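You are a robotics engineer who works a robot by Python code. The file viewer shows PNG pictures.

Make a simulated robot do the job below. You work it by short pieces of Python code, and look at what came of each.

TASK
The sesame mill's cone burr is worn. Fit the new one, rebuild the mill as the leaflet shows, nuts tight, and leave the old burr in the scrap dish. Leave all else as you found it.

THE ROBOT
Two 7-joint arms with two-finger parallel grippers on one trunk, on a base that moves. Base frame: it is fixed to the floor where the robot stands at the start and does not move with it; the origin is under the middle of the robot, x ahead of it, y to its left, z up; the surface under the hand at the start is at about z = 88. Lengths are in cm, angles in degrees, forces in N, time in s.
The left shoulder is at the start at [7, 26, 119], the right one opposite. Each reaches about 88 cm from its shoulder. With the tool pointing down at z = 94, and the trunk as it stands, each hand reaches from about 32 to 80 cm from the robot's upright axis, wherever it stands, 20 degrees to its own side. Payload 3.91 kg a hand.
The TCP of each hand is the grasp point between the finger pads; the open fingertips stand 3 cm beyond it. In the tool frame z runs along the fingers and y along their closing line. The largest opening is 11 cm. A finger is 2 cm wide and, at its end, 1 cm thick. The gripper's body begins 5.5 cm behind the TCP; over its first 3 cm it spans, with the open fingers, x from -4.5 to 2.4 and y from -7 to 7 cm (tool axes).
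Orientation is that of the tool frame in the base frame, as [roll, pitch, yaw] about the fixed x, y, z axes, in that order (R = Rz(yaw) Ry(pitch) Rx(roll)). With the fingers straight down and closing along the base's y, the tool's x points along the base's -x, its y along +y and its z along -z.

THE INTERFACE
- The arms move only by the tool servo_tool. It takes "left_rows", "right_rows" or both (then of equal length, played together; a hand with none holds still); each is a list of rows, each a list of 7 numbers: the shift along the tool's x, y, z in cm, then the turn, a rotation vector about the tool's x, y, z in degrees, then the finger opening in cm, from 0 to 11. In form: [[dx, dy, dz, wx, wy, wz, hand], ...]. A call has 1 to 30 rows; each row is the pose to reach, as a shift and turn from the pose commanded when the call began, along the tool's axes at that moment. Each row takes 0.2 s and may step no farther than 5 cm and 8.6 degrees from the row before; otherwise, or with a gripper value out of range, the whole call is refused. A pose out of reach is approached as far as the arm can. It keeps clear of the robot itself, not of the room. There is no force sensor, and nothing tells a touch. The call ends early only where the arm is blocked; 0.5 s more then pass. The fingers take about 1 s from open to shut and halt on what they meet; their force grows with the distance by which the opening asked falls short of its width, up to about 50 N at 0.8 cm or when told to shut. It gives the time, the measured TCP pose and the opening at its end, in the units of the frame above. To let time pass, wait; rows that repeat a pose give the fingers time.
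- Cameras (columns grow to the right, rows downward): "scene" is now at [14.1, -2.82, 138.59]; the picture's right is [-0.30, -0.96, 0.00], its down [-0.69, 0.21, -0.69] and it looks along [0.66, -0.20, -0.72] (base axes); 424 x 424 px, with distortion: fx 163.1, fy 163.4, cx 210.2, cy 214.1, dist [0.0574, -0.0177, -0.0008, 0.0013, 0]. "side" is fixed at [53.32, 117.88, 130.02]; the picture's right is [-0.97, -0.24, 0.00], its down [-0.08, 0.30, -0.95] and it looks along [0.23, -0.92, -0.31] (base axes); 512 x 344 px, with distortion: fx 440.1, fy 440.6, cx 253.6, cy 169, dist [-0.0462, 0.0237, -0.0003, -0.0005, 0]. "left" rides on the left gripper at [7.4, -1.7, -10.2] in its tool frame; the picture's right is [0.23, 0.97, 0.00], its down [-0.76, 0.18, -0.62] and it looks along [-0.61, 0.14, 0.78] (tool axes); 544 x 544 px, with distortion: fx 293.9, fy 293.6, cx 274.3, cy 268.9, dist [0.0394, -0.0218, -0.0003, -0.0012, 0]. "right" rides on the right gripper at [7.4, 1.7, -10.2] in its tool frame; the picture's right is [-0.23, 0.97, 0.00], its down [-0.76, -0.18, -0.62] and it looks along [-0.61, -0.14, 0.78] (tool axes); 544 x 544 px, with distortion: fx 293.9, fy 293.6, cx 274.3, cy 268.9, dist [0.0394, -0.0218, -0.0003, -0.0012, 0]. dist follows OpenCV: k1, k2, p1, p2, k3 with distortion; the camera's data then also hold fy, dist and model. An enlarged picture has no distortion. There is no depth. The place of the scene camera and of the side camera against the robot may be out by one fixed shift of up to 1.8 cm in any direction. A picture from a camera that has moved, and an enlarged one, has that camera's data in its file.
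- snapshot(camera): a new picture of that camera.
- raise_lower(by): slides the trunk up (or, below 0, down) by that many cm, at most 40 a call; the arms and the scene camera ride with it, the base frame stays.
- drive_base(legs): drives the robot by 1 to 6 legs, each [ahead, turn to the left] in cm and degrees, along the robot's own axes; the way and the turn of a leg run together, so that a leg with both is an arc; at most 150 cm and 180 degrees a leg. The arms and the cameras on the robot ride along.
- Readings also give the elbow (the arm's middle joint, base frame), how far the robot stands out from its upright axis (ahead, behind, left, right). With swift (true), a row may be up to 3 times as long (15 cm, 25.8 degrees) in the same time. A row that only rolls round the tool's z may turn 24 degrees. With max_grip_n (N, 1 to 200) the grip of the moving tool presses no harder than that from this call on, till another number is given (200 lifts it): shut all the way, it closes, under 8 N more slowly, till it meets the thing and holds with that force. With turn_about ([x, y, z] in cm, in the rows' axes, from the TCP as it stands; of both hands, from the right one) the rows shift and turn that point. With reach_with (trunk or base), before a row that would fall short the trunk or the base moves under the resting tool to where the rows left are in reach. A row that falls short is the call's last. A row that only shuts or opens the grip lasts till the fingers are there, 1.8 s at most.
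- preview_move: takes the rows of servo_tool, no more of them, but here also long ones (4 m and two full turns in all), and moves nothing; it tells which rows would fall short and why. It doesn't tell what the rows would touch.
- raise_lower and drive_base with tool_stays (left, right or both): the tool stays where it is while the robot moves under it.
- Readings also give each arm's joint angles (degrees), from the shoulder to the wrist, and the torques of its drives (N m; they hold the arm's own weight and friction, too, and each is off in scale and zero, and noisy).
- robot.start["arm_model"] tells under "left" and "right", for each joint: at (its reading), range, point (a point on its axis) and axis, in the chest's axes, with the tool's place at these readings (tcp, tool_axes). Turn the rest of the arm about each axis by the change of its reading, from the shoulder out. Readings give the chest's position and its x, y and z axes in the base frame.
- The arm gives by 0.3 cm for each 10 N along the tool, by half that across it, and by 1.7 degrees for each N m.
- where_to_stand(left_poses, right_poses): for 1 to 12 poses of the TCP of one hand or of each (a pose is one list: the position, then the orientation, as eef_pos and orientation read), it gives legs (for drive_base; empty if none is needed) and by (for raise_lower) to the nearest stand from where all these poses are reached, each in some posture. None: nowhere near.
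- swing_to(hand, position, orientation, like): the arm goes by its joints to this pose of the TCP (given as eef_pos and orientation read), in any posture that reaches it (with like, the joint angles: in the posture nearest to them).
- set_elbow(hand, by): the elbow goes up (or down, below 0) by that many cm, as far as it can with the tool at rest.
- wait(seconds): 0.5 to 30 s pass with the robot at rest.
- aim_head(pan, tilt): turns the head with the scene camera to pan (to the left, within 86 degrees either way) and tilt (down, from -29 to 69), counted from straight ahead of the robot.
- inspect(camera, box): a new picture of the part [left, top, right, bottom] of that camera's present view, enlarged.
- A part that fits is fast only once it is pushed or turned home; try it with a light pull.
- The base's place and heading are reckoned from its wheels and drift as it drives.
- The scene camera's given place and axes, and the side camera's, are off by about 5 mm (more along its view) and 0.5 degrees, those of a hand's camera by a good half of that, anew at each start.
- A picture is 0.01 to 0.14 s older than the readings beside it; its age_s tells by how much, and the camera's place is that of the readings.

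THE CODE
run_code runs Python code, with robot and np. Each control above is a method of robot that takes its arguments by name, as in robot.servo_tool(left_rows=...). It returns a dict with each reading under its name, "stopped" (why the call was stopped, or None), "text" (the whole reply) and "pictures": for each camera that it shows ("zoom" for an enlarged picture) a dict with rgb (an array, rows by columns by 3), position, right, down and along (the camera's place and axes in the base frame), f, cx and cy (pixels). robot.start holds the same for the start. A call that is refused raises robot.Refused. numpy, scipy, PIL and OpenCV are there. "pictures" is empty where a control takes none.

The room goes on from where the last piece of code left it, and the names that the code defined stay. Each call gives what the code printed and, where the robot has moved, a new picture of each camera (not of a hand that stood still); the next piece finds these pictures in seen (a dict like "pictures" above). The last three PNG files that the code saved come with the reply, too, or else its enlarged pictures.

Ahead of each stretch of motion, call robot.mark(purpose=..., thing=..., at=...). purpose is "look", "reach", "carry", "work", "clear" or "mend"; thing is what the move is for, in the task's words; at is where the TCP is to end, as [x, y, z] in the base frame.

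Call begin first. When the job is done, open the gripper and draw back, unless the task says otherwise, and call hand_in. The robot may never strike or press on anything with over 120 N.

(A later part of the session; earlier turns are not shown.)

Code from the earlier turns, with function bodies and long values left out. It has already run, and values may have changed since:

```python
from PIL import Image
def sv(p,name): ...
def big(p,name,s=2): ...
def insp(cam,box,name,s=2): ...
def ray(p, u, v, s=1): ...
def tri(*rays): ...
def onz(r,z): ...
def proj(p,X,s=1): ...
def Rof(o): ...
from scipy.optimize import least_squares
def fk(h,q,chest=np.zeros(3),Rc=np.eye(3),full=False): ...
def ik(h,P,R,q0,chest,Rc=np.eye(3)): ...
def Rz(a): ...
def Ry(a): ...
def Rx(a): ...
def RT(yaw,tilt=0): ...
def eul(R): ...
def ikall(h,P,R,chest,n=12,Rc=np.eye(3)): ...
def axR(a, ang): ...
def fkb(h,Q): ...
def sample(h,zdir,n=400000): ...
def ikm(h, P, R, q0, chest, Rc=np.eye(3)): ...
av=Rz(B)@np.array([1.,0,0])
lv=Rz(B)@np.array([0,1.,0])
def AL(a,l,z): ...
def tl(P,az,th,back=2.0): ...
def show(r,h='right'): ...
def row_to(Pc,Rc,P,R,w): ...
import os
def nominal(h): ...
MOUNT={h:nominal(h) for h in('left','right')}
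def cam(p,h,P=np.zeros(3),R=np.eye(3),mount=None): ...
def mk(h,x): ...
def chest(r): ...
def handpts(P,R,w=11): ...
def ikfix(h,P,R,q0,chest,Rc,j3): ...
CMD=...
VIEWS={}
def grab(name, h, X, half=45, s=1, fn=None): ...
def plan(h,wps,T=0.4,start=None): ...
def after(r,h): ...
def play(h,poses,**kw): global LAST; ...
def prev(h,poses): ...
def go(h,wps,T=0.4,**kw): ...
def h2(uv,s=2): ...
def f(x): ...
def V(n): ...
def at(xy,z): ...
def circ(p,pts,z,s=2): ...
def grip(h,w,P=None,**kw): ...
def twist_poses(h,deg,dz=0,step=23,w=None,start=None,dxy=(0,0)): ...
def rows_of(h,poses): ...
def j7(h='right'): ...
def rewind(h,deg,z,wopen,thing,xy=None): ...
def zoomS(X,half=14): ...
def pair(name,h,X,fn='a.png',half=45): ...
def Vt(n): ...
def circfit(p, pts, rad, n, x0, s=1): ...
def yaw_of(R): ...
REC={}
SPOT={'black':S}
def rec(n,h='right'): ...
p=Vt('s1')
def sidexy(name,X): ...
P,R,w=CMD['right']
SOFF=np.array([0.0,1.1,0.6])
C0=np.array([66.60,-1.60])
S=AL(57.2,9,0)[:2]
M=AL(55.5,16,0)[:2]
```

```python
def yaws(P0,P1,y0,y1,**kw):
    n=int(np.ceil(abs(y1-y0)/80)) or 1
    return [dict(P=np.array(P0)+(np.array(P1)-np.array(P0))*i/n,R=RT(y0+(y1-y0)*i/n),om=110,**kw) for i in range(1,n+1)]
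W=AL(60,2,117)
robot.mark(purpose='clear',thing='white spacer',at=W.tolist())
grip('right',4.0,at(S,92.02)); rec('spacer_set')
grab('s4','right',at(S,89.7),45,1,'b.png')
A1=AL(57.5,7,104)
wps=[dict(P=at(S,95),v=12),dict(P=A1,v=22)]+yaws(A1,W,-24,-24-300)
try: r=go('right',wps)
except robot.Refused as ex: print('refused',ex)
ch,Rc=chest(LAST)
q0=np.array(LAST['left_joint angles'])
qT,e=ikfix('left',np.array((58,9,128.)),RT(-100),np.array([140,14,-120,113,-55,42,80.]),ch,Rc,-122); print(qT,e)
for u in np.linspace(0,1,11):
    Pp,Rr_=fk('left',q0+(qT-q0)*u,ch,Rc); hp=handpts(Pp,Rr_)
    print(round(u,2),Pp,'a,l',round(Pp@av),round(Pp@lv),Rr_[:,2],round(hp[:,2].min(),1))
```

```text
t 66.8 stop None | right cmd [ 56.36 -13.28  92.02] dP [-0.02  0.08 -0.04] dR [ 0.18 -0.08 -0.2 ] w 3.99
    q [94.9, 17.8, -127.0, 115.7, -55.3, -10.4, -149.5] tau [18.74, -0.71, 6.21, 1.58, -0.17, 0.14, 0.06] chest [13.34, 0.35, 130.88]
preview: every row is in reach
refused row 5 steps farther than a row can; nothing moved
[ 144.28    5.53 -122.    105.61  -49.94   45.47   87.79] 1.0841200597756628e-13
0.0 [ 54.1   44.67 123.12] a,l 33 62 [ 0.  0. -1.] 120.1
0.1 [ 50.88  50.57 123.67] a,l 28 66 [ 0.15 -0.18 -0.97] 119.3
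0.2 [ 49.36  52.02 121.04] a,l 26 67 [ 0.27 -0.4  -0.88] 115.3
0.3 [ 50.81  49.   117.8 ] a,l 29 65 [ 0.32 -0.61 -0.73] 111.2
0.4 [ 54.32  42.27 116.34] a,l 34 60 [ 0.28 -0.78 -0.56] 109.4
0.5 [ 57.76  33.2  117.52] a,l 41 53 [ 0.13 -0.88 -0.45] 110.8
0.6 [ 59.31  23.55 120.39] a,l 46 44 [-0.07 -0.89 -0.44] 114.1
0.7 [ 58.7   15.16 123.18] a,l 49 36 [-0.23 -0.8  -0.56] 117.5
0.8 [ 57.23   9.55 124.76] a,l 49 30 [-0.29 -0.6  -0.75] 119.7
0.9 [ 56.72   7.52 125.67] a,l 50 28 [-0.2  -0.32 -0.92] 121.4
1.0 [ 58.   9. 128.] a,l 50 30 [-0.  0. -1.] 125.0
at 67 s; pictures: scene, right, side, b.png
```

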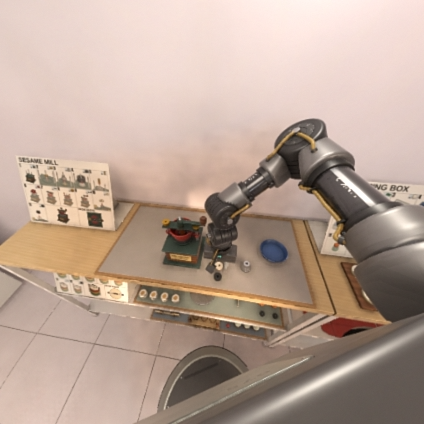

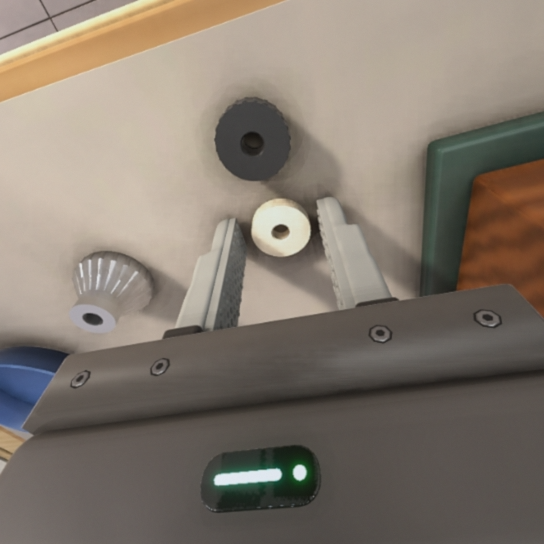

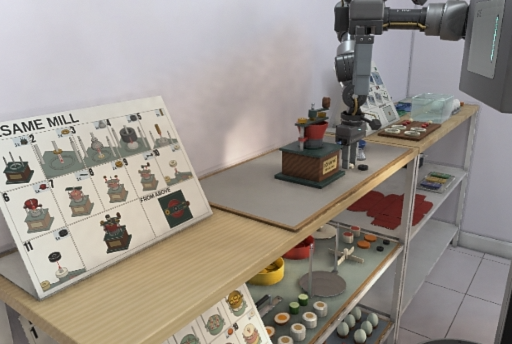

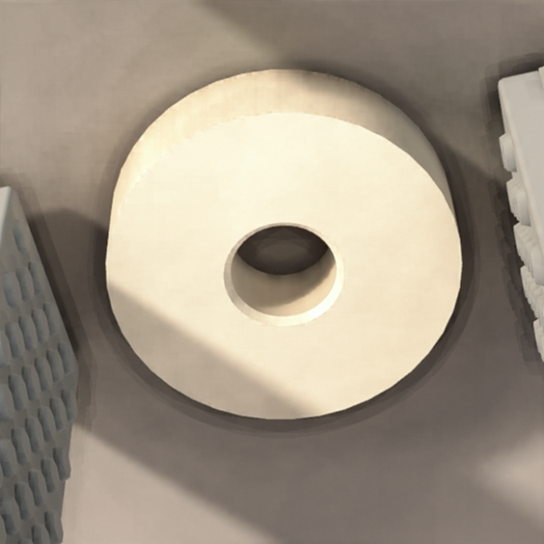

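```python
r=go('right',wps,swift=True)
robot.mark(purpose='reach',thing='crank',at=at(C0,109.6).tolist())
for u in (0.8,0.74,0.7,0.65,0.6):
    q=q0+(qT-q0)*u; Pp,Rp=fk('left',q,ch,Rc)
    try:
        r=robot.swing_to(hand='left',position=Pp.tolist(),orientation=eul(Rp).tolist(),like=q.tolist()); LAST=r
        CMD['left']=[Pp,Rp,11.0]; after(r,'left'); print(u); break
    except robot.Refused as ex: print(u,q.round(0),Pp,ex)
pLa=insp('left',[100,150,190,240],'x1.png',1); pLb=insp('left',[335,205,425,295],'x2.png',1)
pLc=grab('l0','left',at(C0,108),45)
Image.fromarray(np.hstack([pLa['rgb'],pLb['rgb'],pLc['rgb']])).save('a.png'); os.remove('x1.png'); os.remove('x2.png')
```

```text
preview: every row is in reach
t 71.1 stop None | right cmd [ 56.31 -20.82 117.  ] dP [-0.06  0.01 -0.01] dR [-0.04 -0.28 -0.1 ] w 3.99
    q [126.5, 35.8, -113.6, 130.3, -70.3, 21.2, 149.4] tau [15.07, -3.05, 6.4, -2.07, -0.08, 0.18, -0.06] chest [13.28, 0.43, 130.92]
t 76.1 stop None | left cmd [ 57.23   9.55 124.76] dP [0.05 0.04 0.01] dR [-0.21  0.08 -0.04] w 10.98
    q [109.7, 32.5, -91.9, 107.6, -53.0, 42.9, 98.7] tau [19.28, -1.75, 8.74, -1.23, 1.29, 0.28, -0.02] chest [13.27, 0.53, 130.96]
0.8
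at 76 s; pictures: scene, right, left, side, a.png
```

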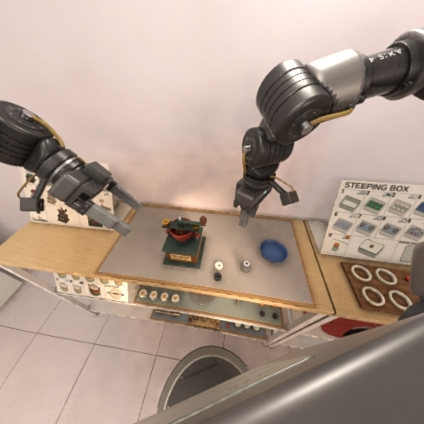

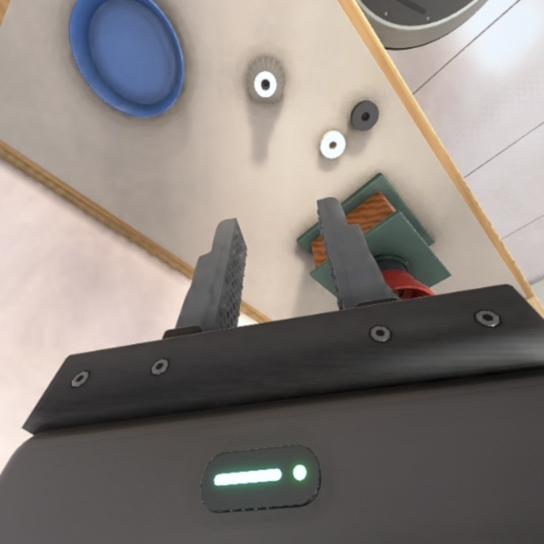

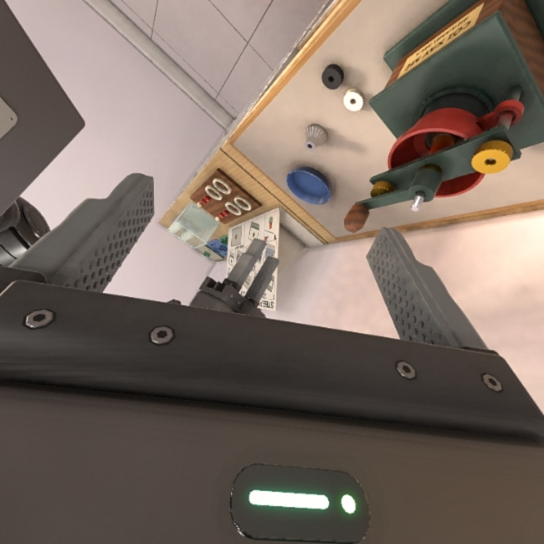

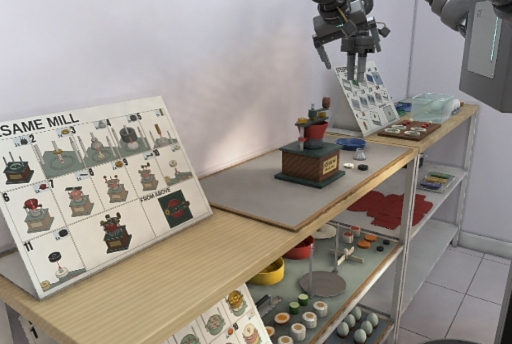

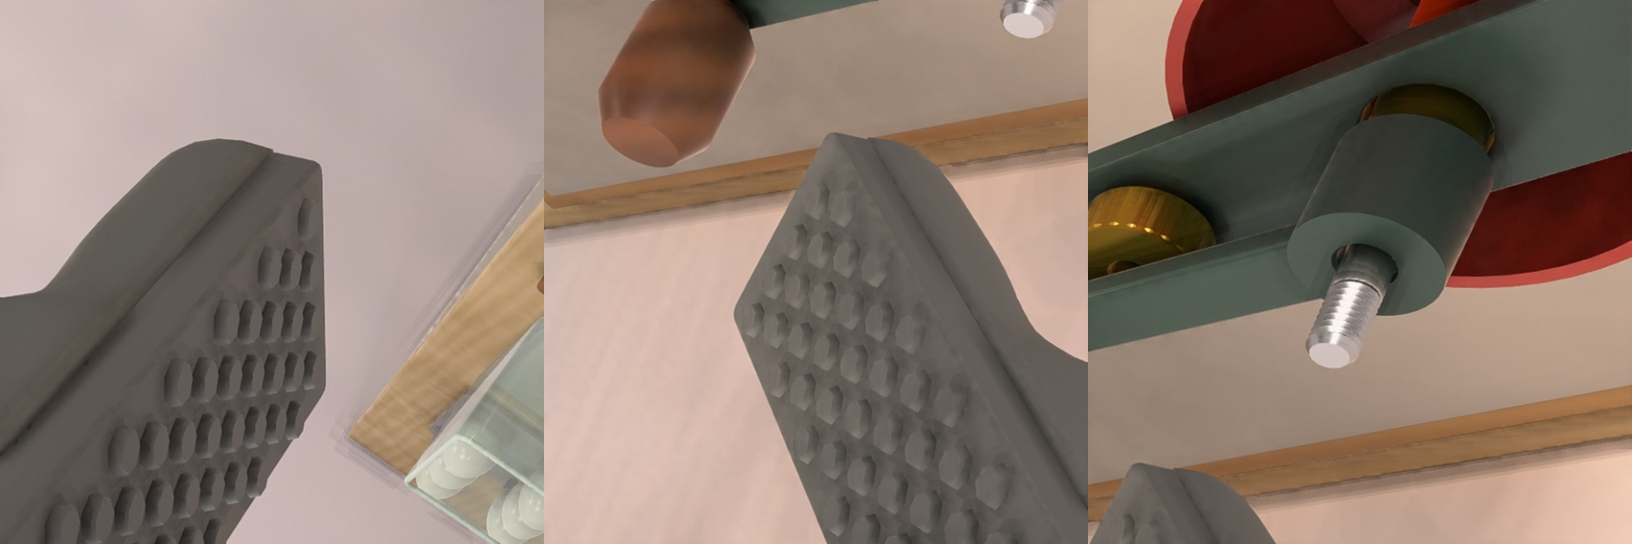

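```python
obsL=[(pLa,(1,-5.49,3),(321,161)),(pLa,(-1,-5.49,3),(326,389)),(pLb,(1,5.49,3),(287,131)),(pLb,(-1,5.49,3),(189,314))]
def fL(x):
    res=[(proj(cam(p,'left',mount=mk('left',x)),(X[0]*0.975,X[1]+np.sign(X[1])*0.07,X[2]))[0]-uv)/(p['f']/900) for p,X,uv in obsL]
    return np.r_[np.concatenate(res),x[:3]/0.2,x[3:6]/0.25]
s=least_squares(fL,np.zeros(6)); print(s.x.round(3),s.fun); MOUNT['left']=mk('left',s.x)
print('stud tip by left',[onz(ray(V('l0'),1329-1088,355),z) for z in(109.7,109.9)])
r=go('left',[dict(P=at(C0+[-1.5,2],120),R=RT(-112),w=4.2),dict(P=at(C0,114.5),v=10)])
pair('l1','left',at(C0,108.5),half=55)
```

```text
[-0.28  0.23  0.27 -0.   -0.09 -0.11] [ 0.31 -0.23 -0.06  0.46 -0.15 -0.23 -0.08  0.05 -1.38  1.17  1.36 -0.   -0.34 -0.45]
stud tip by left [array([ 66.74,  -1.86, 109.7 ]), array([ 66.64,  -1.62, 109.9 ])]
preview: every row is in reach
t 79.1 stop None | left cmd [ 66.6  -1.6 114.5] dP [ 0.1  -0.05 -0.01] dR [0.11 0.28 0.1 ] w 4.22
    q [118.0, -12.5, -118.6, 75.0, -62.9, 35.3, 63.7] tau [21.52, 5.39, 5.64, -2.37, 0.12, -0.05, -0.03] chest [13.43, 0.39, 130.99]
at 79 s; pictures: scene, left, side, a.png
```

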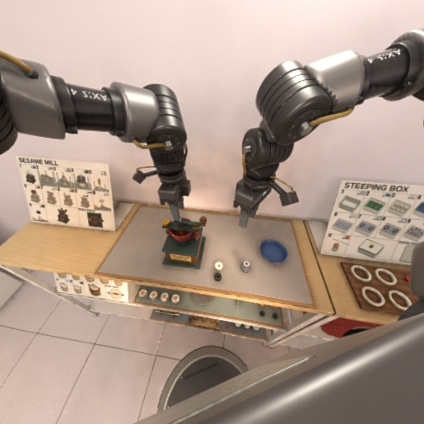

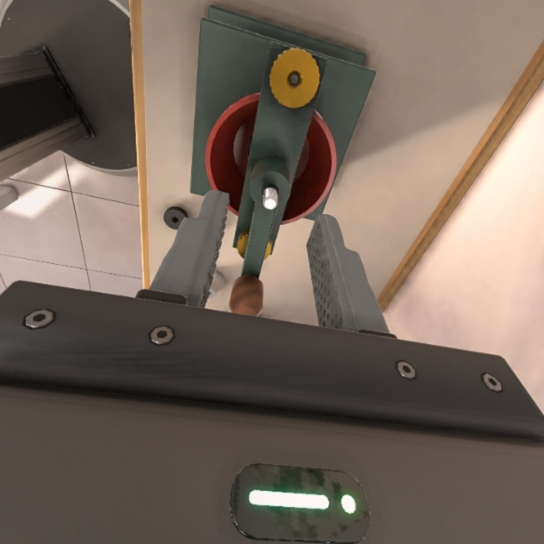

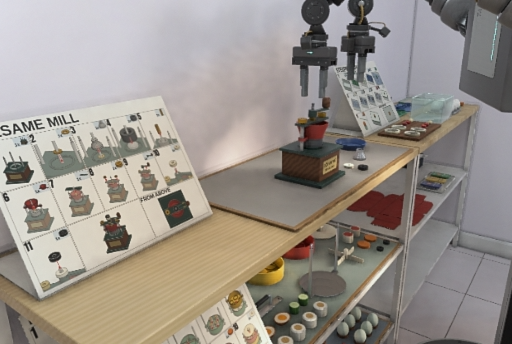

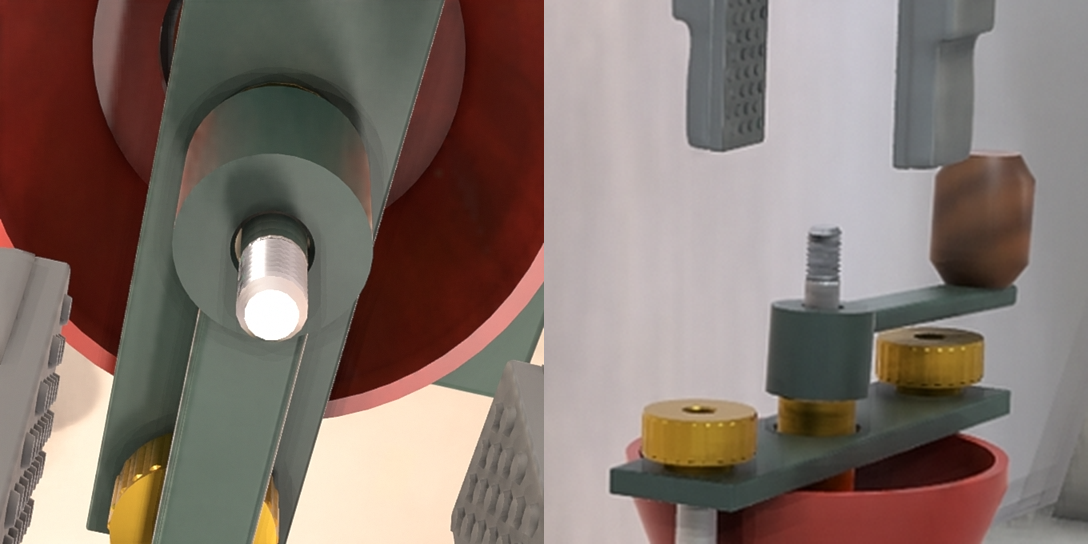

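```python
p=V('l1')
print('tri tip',*tri(ray(V('l0'),1329-1088,355),ray(p,271,315)))
for z in(109.7,109.8,109.9): print(z,onz(ray(p,271,315),z),onz(ray(p,273,247),z-1.85))
P,R,w=CMD['left']
print('fingers',sidexy('l1',[P+R@np.array([x,y,3]) for y in(-2.18,2.18) for x in(-1,1)]))
print('stud tip, hub top, hub bottom front',sidexy('l1',[at(C0,109.75),at(C0,107.9),at(C0+[0,1.2],105.95)]))
```

```text
tri tip [ 66.58  -1.41 110.05] [0.02, 0.02]
109.7 [ 66.57  -1.56 109.7 ] [ 66.57  -1.58 107.85]
109.8 [ 66.58  -1.52 109.8 ] [ 66.57  -1.54 107.95]
109.9 [ 66.59  -1.47 109.9 ] [ 66.58  -1.5  108.05]
fingers [[938.27 155.37]
 [896.03 166.47]
 [768.43 138.29]
 [724.86 148.94]]
stud tip, hub top, hub bottom front [[827.92 229.35]
 [824.53 310.2 ]
 [814.64 404.65]]
at 79 s; pictures: none, as the robot has not moved
```

```python
CL=np.array([66.58,-1.53])
robot.mark(purpose='reach',thing='crank',at=at(CL,109.35).tolist())
ps=plan('left',[dict(P=at(CL,109.35),w=3.4,v=7)]); ps.append((ps[-1][0],ps[-1][1],0))
r=play('left',ps,max_grip_n=200); rec('crank_off','left')
pair('l2','left',at(CL,108.5),half=55)
```

```text
t 81.3 stop None | left cmd [ 66.58  -1.53 109.35] dP [ 0.02 -0.07  0.07] dR [ 0.02 -0.22 -0.  ] w 2.31
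    q [113.2, -12.4, -120.6, 76.9, -59.6, 29.6, 65.9] tau [20.79, 4.01, 5.35, -1.5, -0.26, 0.61, -0.02] chest [13.41, 0.48, 130.89]
at 81 s; pictures: scene, left, side, a.png
```

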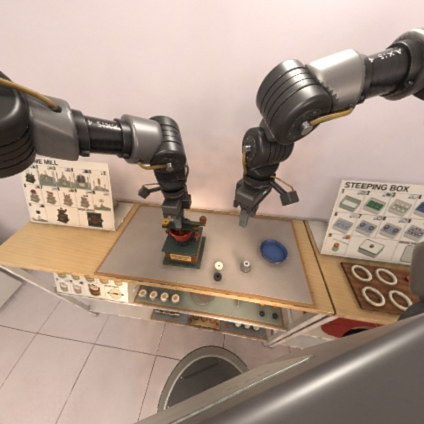

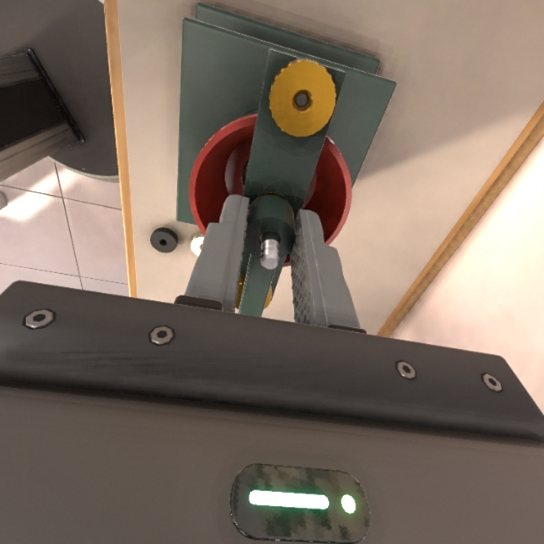

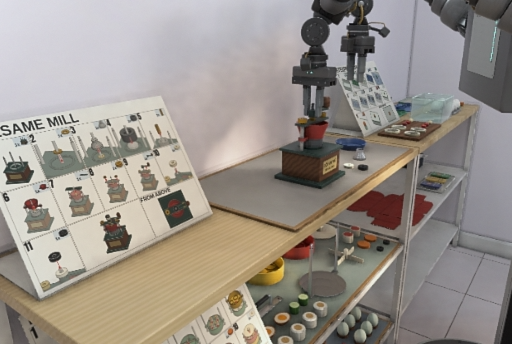

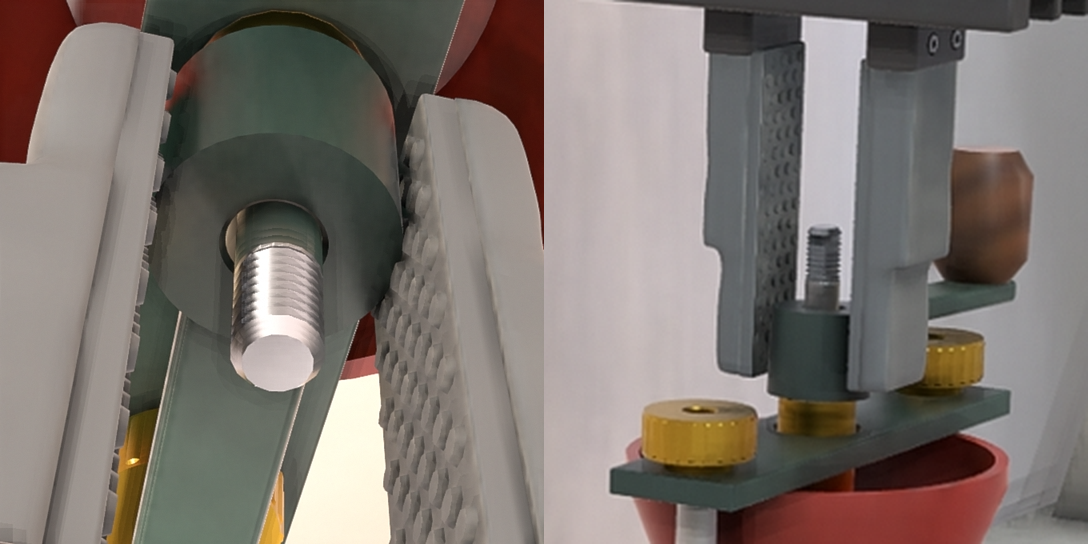

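```python
def play2(pl,pr,**kw):
    global LAST
    n=max(len(pl),len(pr)); pl=pl+[pl[-1]]*(n-len(pl)); pr=pr+[pr[-1]]*(n-len(pr))
    for i in range(0,n,30):
        a,b=pl[i:i+30],pr[i:i+30]
        r=robot.servo_tool(left_rows=rows_of('left',a),right_rows=rows_of('right',b),**kw); LAST=r
        CMD['left']=[a[-1][0].copy(),a[-1][1].copy(),a[-1][2]]; CMD['right']=[b[-1][0].copy(),b[-1][1].copy(),b[-1][2]]
        after(r,'left'); after(r,'right')
        if r['stopped'] or 'short' in r['text']: print('!!!',r['text'][:600]); raise RuntimeError('stopped')
    return r
def hold(h,n): return [(CMD[h][0].copy(),CMD[h][1].copy(),CMD[h][2])]*n
PARK=AL(58,52,120)
robot.mark(purpose='carry',thing='crank',at=PARK.tolist())
r=go('left',[dict(P=at(CL,113.4),v=5),dict(P=at(CL,117),v=10),dict(P=PARK,v=20)])
grab('l3','left',PARK-[0,0,1],55,1,'b.png')
NR=C0+np.array([-2.045,-4.98]); NL=C0+np.array([2.045,5.02])
robot.mark(purpose='reach',thing='right brass nut',at=at(NR,108.5).tolist())
r=go('right',[dict(P=at(NR+[-1,-1.5],115),R=RT(16),w=3.7),dict(P=at(NR,110.8),v=9)])
pair('r1','right',at(NR,106.3),half=45)
```

```text
preview: every row is in reach
t 84.9 stop None | left cmd [ 73.35  26.23 120.  ] dP [-0.11  0.11 -0.04] dR [0.13 0.06 0.  ] w 2.31
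    q [124.7, 15.0, -132.3, 77.6, -66.0, 39.1, 33.1] tau [23.83, -0.82, 5.27, -3.04, 0.07, 0.0, -0.1] chest [13.38, 0.51, 130.92]
preview: every row is in reach
t 87.1 stop None | right cmd [ 64.55  -6.58 110.8 ] dP [0.01 0.01 0.18] dR [ 0.16  0.15 -0.  ] w 3.78
    q [113.2, 12.1, -113.1, 101.7, -67.8, 18.7, 165.8] tau [19.99, 0.59, 6.95, -1.13, -0.1, 0.03, 0.03] chest [13.36, 0.49, 131.03]
at 87 s; pictures: scene, right, left, side, b.png, a.png
```

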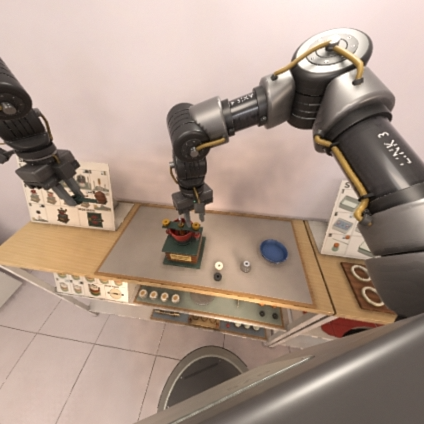

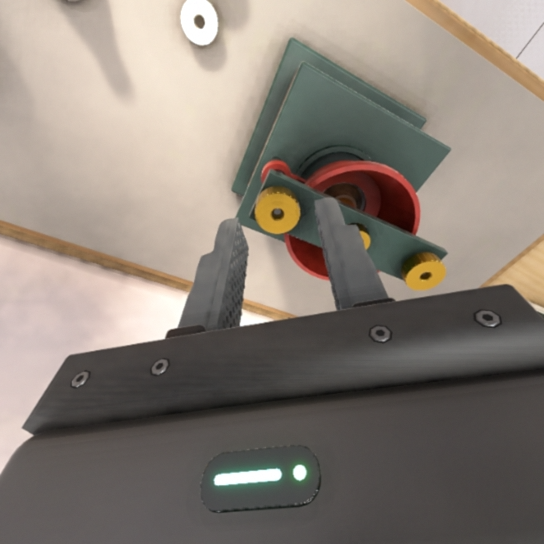

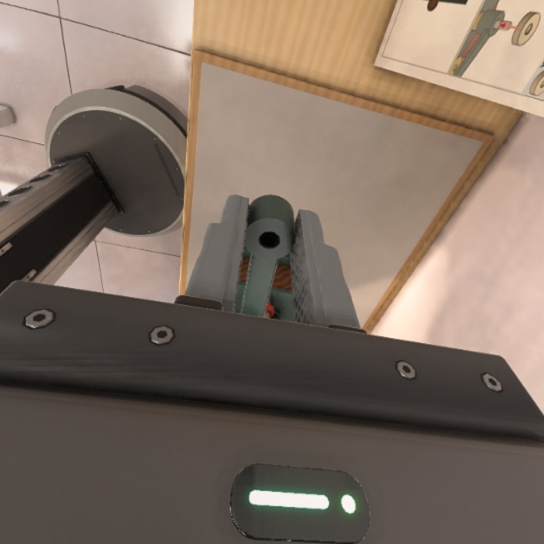

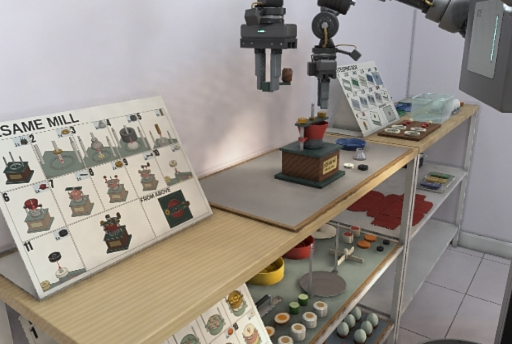

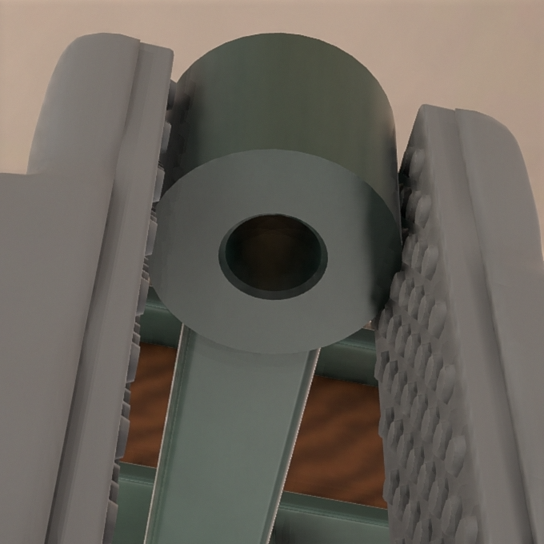

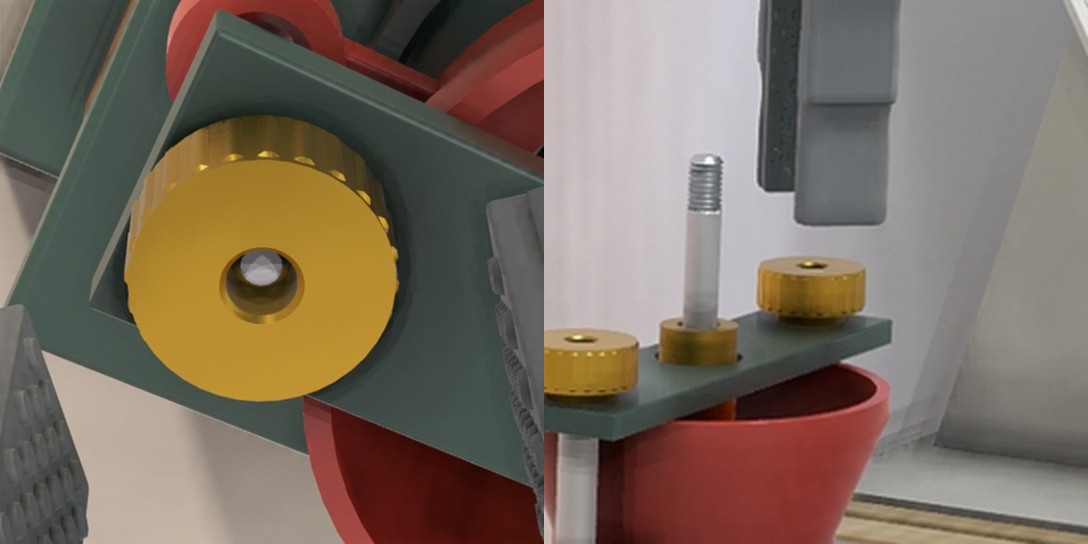

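```python
def sideray(name,u,v):
    p=dict(VIEWS[name+'S']); p['position']=np.array(p['position'])-SOFF
    return ray(p,(u-544+0.5)/2-0.5+120,(v+0.5)/2-0.5+37)
P,R,w=CMD['right']
print('far tip inner -x',sidexy('r1',[P+R@np.array([-1,-1.96,3])]),'near outer',sidexy('r1',[P+R@np.array([x,2.7,3]) for x in(-1,1)]))
print(tri(sideray('r1',812,264),ray(V('r1'),262,285)))
for z in (106.1,106.2,106.3): print(z,onz(ray(V('r1'),262,285),z),circ(V('r1'),[(129,280),(395,280),(262,401),(263,157)],z,1))
print('stud tip',sidexy('r1',at(C0,109.78)),'obs 707,156')
```

```text
far tip inner -x [[761.61 196.71]] near outer [[796.05 231.58]
 [882.07 231.08]]
(array([ 64.62,  -6.69, 106.5 ]), [0.03, 0.03])
106.1 [ 64.8   -6.67 106.1 ] (array([64.79, -6.67]), np.float64(1.27), np.float64(0.013))
106.2 [ 64.74  -6.68 106.2 ] (array([64.74, -6.68]), np.float64(1.261), np.float64(0.013))
106.3 [ 64.69  -6.68 106.3 ] (array([64.69, -6.68]), np.float64(1.253), np.float64(0.013))
stud tip [[709.58 157.63]] obs 707,156
at 87 s; pictures: none, as the robot has not moved
```

```python
NR=np.array([64.66,-6.68])
robot.mark(purpose='reach',thing='right brass nut',at=at(NR,108.52).tolist())
ps=plan('right',[dict(P=at(NR,108.52),v=6)]); ps.append((ps[-1][0],ps[-1][1],0))
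r=play('right',ps,max_grip_n=200)
pair('r2','right',at(NR,106.3),'b.png')
robot.mark(purpose='work',thing='right brass nut: unscrew',at=at(NR,108.7).tolist())
tw=twist_poses('right',18,0,step=9)[:2]; tw+=twist_poses('right',328-abs(yaw_of(tw[-1][1])-16),0.15,start=tw[-1])
r=play('right',tw)
pair('r3','right',at(NR,106.3))
```

```text
t 88.9 stop None | right cmd [ 64.66  -6.68 108.52] dP [0.2  0.2  0.05] dR [ 0.26  0.18 -0.  ] w 2.39
    q [111.0, 11.8, -115.1, 101.3, -65.7, 16.3, 165.6] tau [20.01, 0.99, 6.27, -0.39, -0.59, 0.38, 0.05] chest [13.4, 0.53, 131.04]
t 92.8 stop None | right cmd [ 64.66  -6.68 108.67] dP [ 0.11  0.1  -0.13] dR [-0.05 -0.19  0.1 ] w 2.39
    q [120.6, 6.2, -131.4, 103.7, -47.2, 21.2, -156.5] tau [20.39, 2.45, 5.1, -1.03, -0.36, 0.52, 0.04] chest [13.36, 0.33, 130.96]
at 93 s; pictures: scene, right, side, b.png, a.png
```

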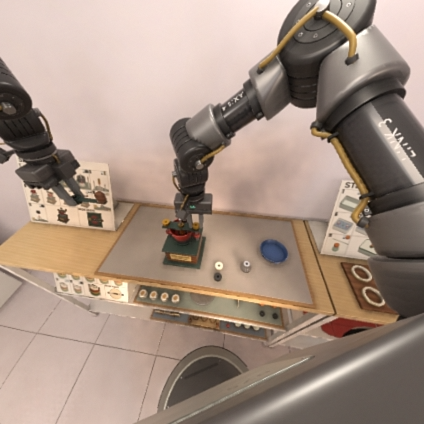

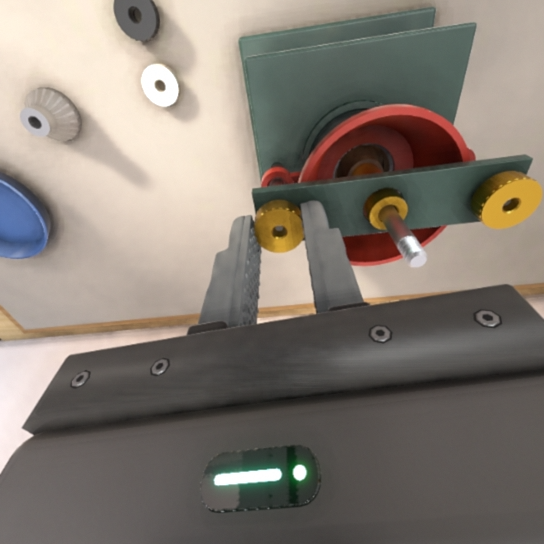

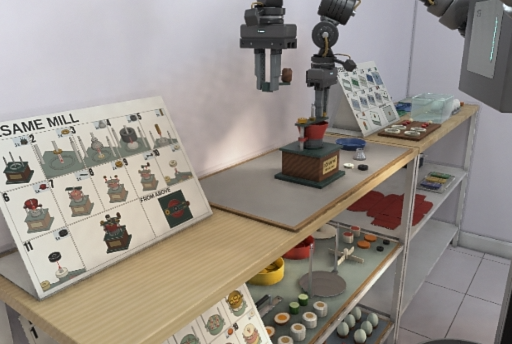

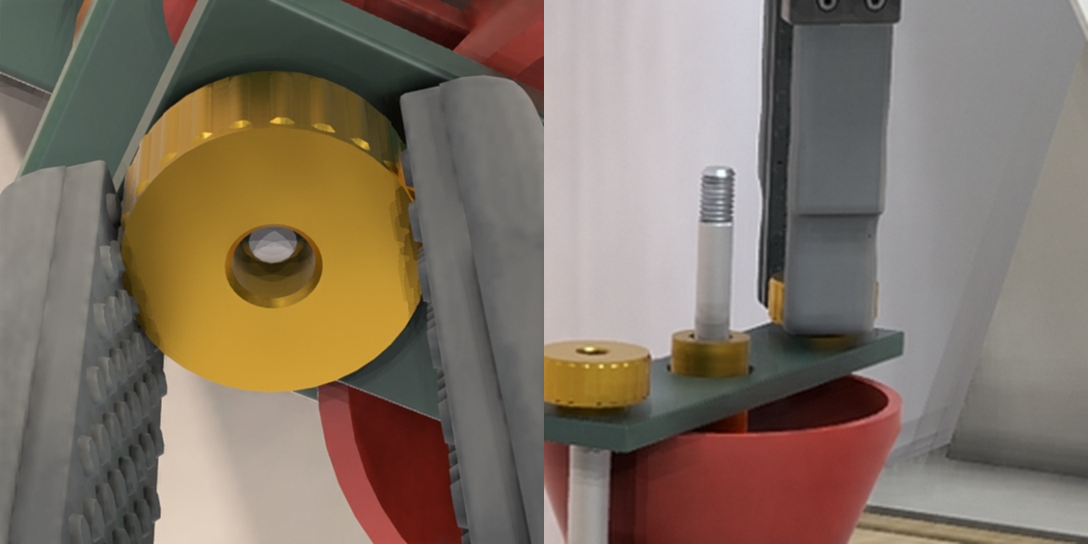

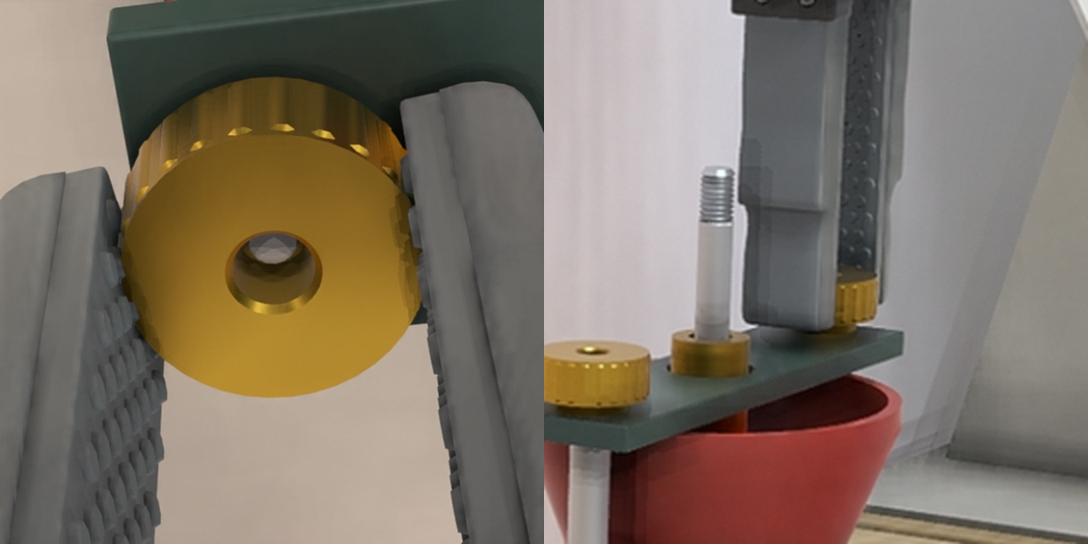

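```python
NR=np.array([64.70,-6.62])
r=rewind('right',-326,108.60,3.6,'right brass nut: unscrew',NR)
r=play('right',twist_poses('right',326,0.24))
pair('r4','right',at(NR,106.4),'b.png')
```

```text
t 97.5 stop None | right cmd [ 64.7   -6.62 108.6 ] dP [-0.08  0.01 -0.06] dR [-0.13  0.06 -0.1 ] w 2.36
    q [107.1, 13.0, -108.6, 100.5, -72.6, 13.8, 162.1] tau [20.88, 0.74, 7.5, -1.37, -0.09, 0.15, -0.02] chest [13.28, 0.46, 130.95]
t 101.2 stop None | right cmd [ 64.7   -6.62 108.84] dP [ 0.03 -0.01 -0.24] dR [-0.06 -0.19 -0.  ] w 2.36
    q [120.0, 6.6, -130.2, 103.6, -48.6, 21.0, -156.8] tau [22.66, 1.58, 6.02, -3.49, -0.42, -0.06, 0.07] chest [13.34, 0.53, 130.92]
at 101 s; pictures: scene, side, b.png
```

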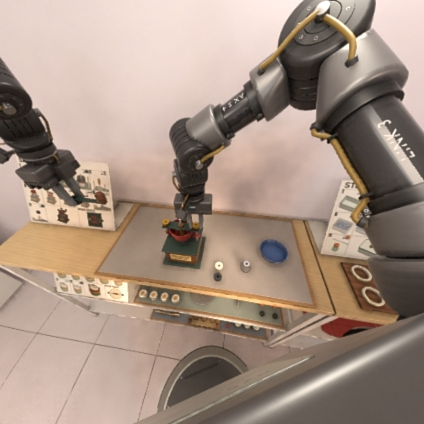

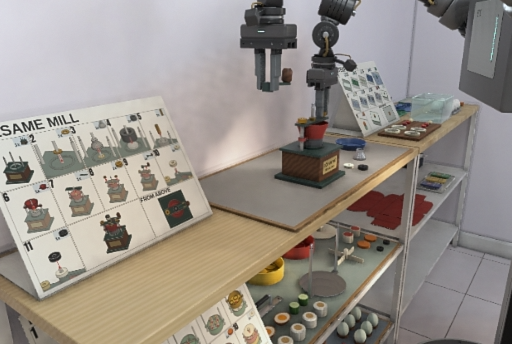

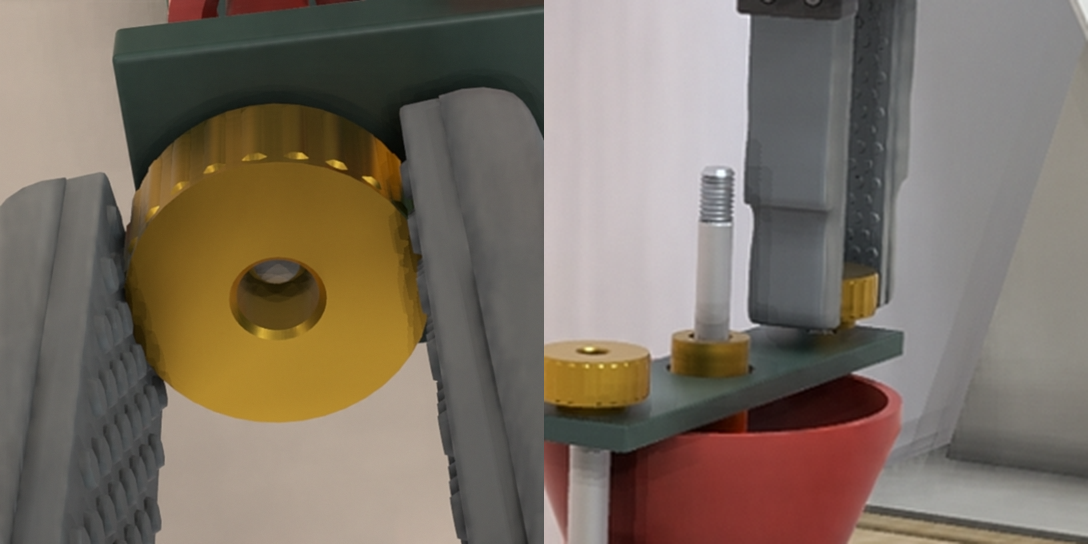

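```python
NR=np.array([64.77,-6.61])
r=rewind('right',-326,108.74,3.6,'right brass nut: unscrew',NR)
r=play('right',twist_poses('right',326,0.24))
pair('r5','right',at(NR,106.5),'b.png')
```

```text
t 105.9 stop None | right cmd [ 64.77  -6.61 108.74] dP [ 0.15  0.08 -0.05] dR [-0.16 -0.16 -0.3 ] w 2.32
    q [107.1, 12.9, -108.2, 100.0, -73.1, 13.9, 162.0] tau [20.7, 0.78, 7.16, -1.23, -0.44, -0.04, 0.0] chest [13.3, 0.56, 130.92]
t 109.6 stop None | right cmd [ 64.77  -6.61 108.98] dP [ 0.03 -0.14 -0.24] dR [-0.22 -0.04  0.2 ] w 2.31
    q [119.4, 6.9, -129.3, 103.1, -50.0, 21.0, -157.5] tau [22.22, 0.68, 7.4, -2.91, 0.29, 0.13, 0.01] chest [13.43, 0.48, 131.05]
at 110 s; pictures: scene, side, b.png
```

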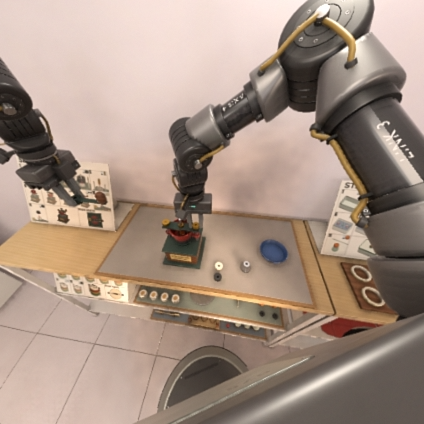

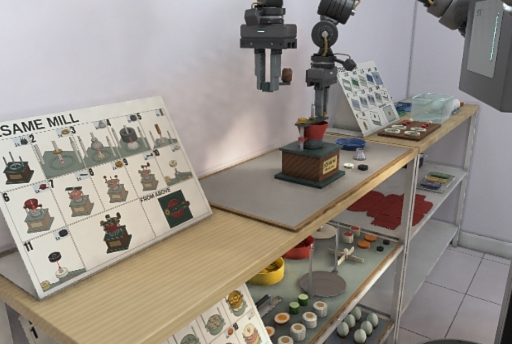

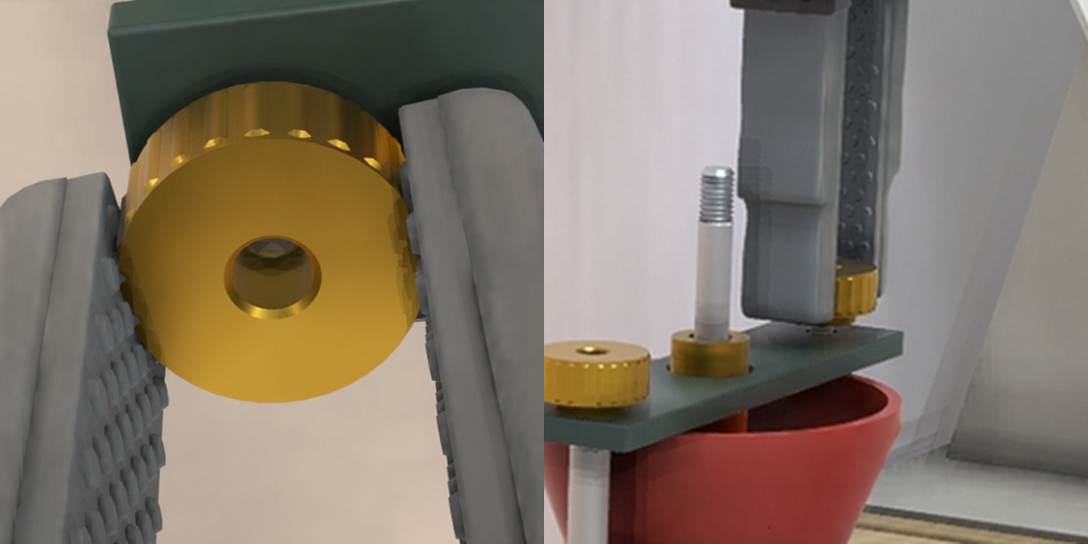

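```python
NR=np.array([64.76,-6.64])
r=rewind('right',-326,108.82,3.6,'right brass nut: unscrew',NR)
r=play('right',twist_poses('right',326,0.24))
pair('r6','right',at(NR,106.6),'b.png')
```

```text
t 114.2 stop None | right cmd [ 64.76  -6.64 108.82] dP [ 0.15 -0.14 -0.05] dR [-0.   -0.32 -0.2 ] w 2.33
    q [108.9, 12.6, -111.0, 100.9, -70.1, 14.8, 162.9] tau [20.02, 1.28, 7.1, -1.14, -0.26, 0.23, -0.02] chest [13.38, 0.47, 131.05]
t 118.0 stop None | right cmd [ 64.76  -6.64 109.06] dP [-0.01 -0.12 -0.18] dR [-0.17  0.15  0.3 ] w 2.27
    q [119.8, 6.8, -129.6, 103.1, -49.5, 21.7, -157.6] tau [21.81, 2.26, 5.76, -3.45, -0.23, -0.54, -0.05] chest [13.33, 0.37, 131.01]
at 118 s; pictures: scene, side, b.png
```

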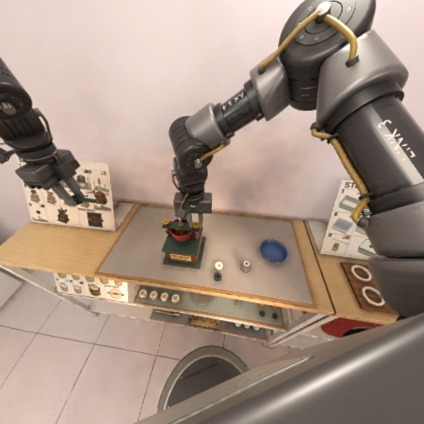

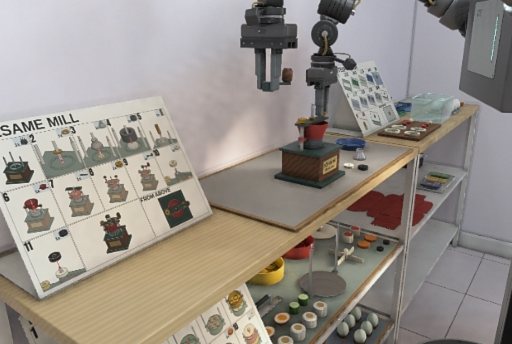

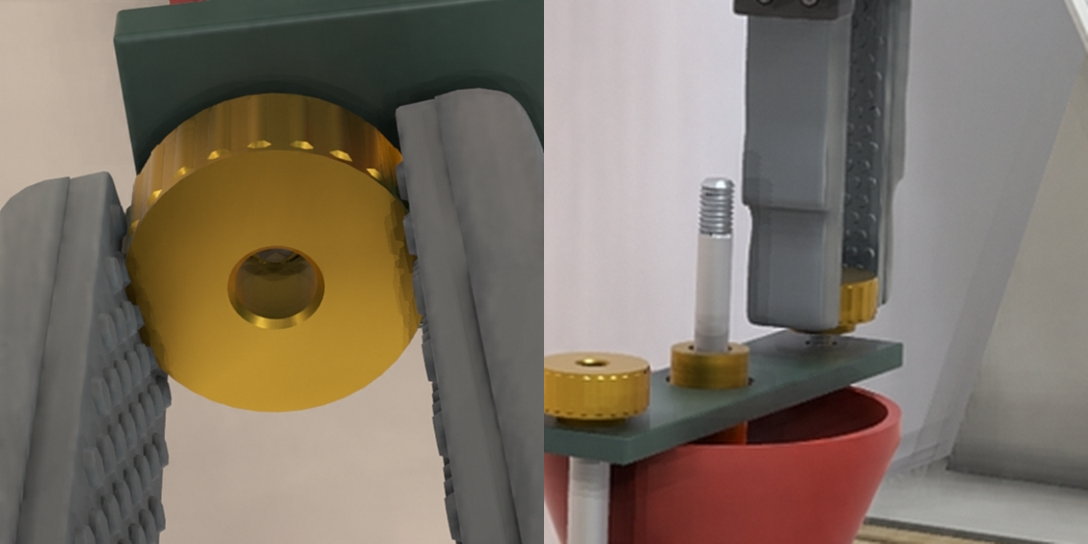

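```python
NR=np.array([64.74,-6.66])
r=rewind('right',-326,108.88,3.6,'right brass nut: unscrew',NR)
r=play('right',twist_poses('right',326,0.26))
pair('r7','right',at(NR,106.7),'b.png')
```

```text
t 122.8 stop None | right cmd [ 64.74  -6.66 108.88] dP [-0.11 -0.03  0.04] dR [-0.19 -0.06 -0.1 ] w 2.26
    q [108.5, 12.7, -110.0, 100.8, -71.3, 14.7, 162.8] tau [20.48, 0.55, 7.71, -1.12, -0.12, 0.23, 0.0] chest [13.37, 0.38, 131.0]
t 126.5 stop None | right cmd [ 64.74  -6.66 109.14] dP [ 0.03  0.03 -0.09] dR [ 0.  -0.   0.2] w 2.26
    q [120.9, 6.4, -130.9, 103.5, -47.8, 22.0, -156.8] tau [20.58, 1.28, 5.35, -3.02, -0.21, -0.01, 0.06] chest [13.37, 0.37, 131.06]
at 126 s; pictures: scene, side, b.png
```

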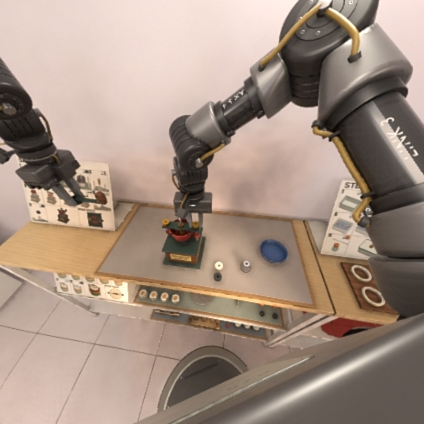

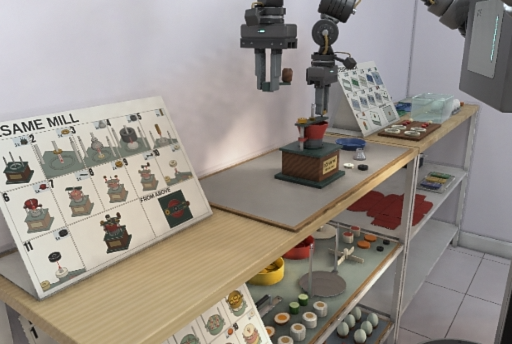

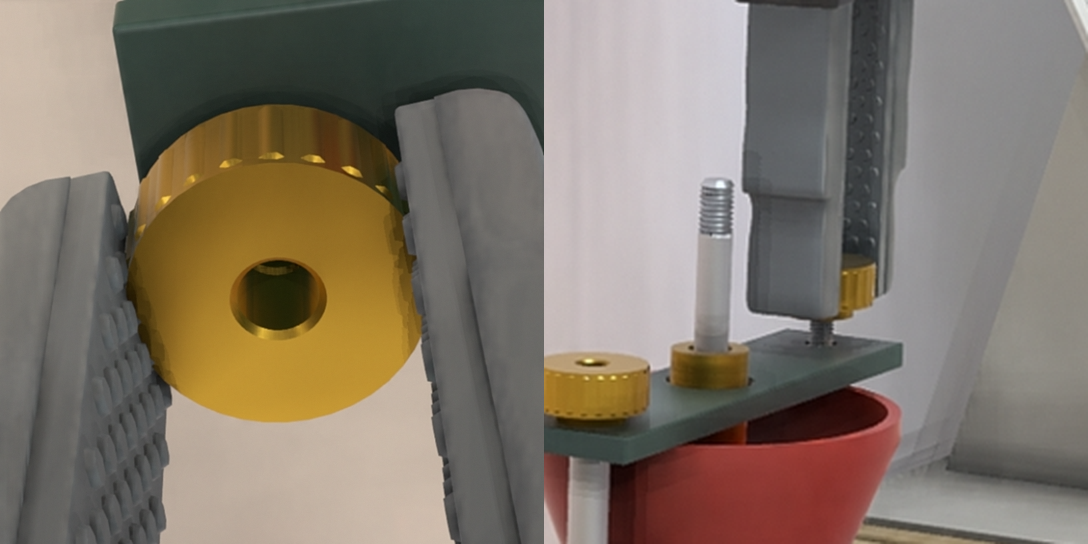

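```python
rec('nutR_off')
c,e=circfit(Vt('r7'),[(278,422),(278,163),(132,300),(180,390),(380,385),(200,183),(360,186)],1.25,(0,0,1),(0,0,2)); print('nut in tool',c,e,[onz(ray(Vt('r7'),278,299),z) for z in(2.0,2.2)])
S=AL(62,8.7,0)[:2]; SPOT['nutR']=S
robot.mark(purpose='carry',thing='right brass nut',at=at(S,92.25).tolist())
r=go('right',[dict(P=at(NR,111.5),v=7),dict(P=at(S,110),R=RT(-26),v=20),dict(P=at(S,94.5),v=22),dict(P=at(S,92.25),v=5)])
grab('r8','right',at(S,90),45,1,'b.png')
robot.mark(purpose='clear',thing='right brass nut',at=at(S,92.25).tolist())
grip('right',3.6,at(S,92.22)); rec('nutR_set')
grab('r9','right',at(S,90),45,1,'c.png')
```

```text
nut in tool [-0.13 -0.02  2.26] 0.022 [array([0.03, 0.01, 2.  ]), array([-0.09, -0.02,  2.2 ])]
preview: every row is in reach
t 129.2 stop None | right cmd [ 60.69 -15.37  92.25] dP [ 0.01 -0.09 -0.17] dR [-0.23  0.22  0.  ] w 2.26
    q [96.9, 19.6, -130.0, 108.2, -52.4, -4.5, -156.2] tau [20.11, -1.05, 6.25, 0.94, -0.05, 0.05, 0.09] chest [13.36, 0.36, 131.01]
t 129.8 stop None | right cmd [ 60.69 -15.37  92.22] dP [ 0.03 -0.08 -0.13] dR [ 0.18  0.14 -0.  ] w 3.57
    q [96.8, 20.0, -129.9, 108.3, -52.0, -4.7, -156.5] tau [19.53, -1.18, 6.11, 0.67, -0.04, 0.06, 0.02] chest [13.35, 0.35, 131.01]
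at 130 s; pictures: scene, right, side, b.png, c.png
```

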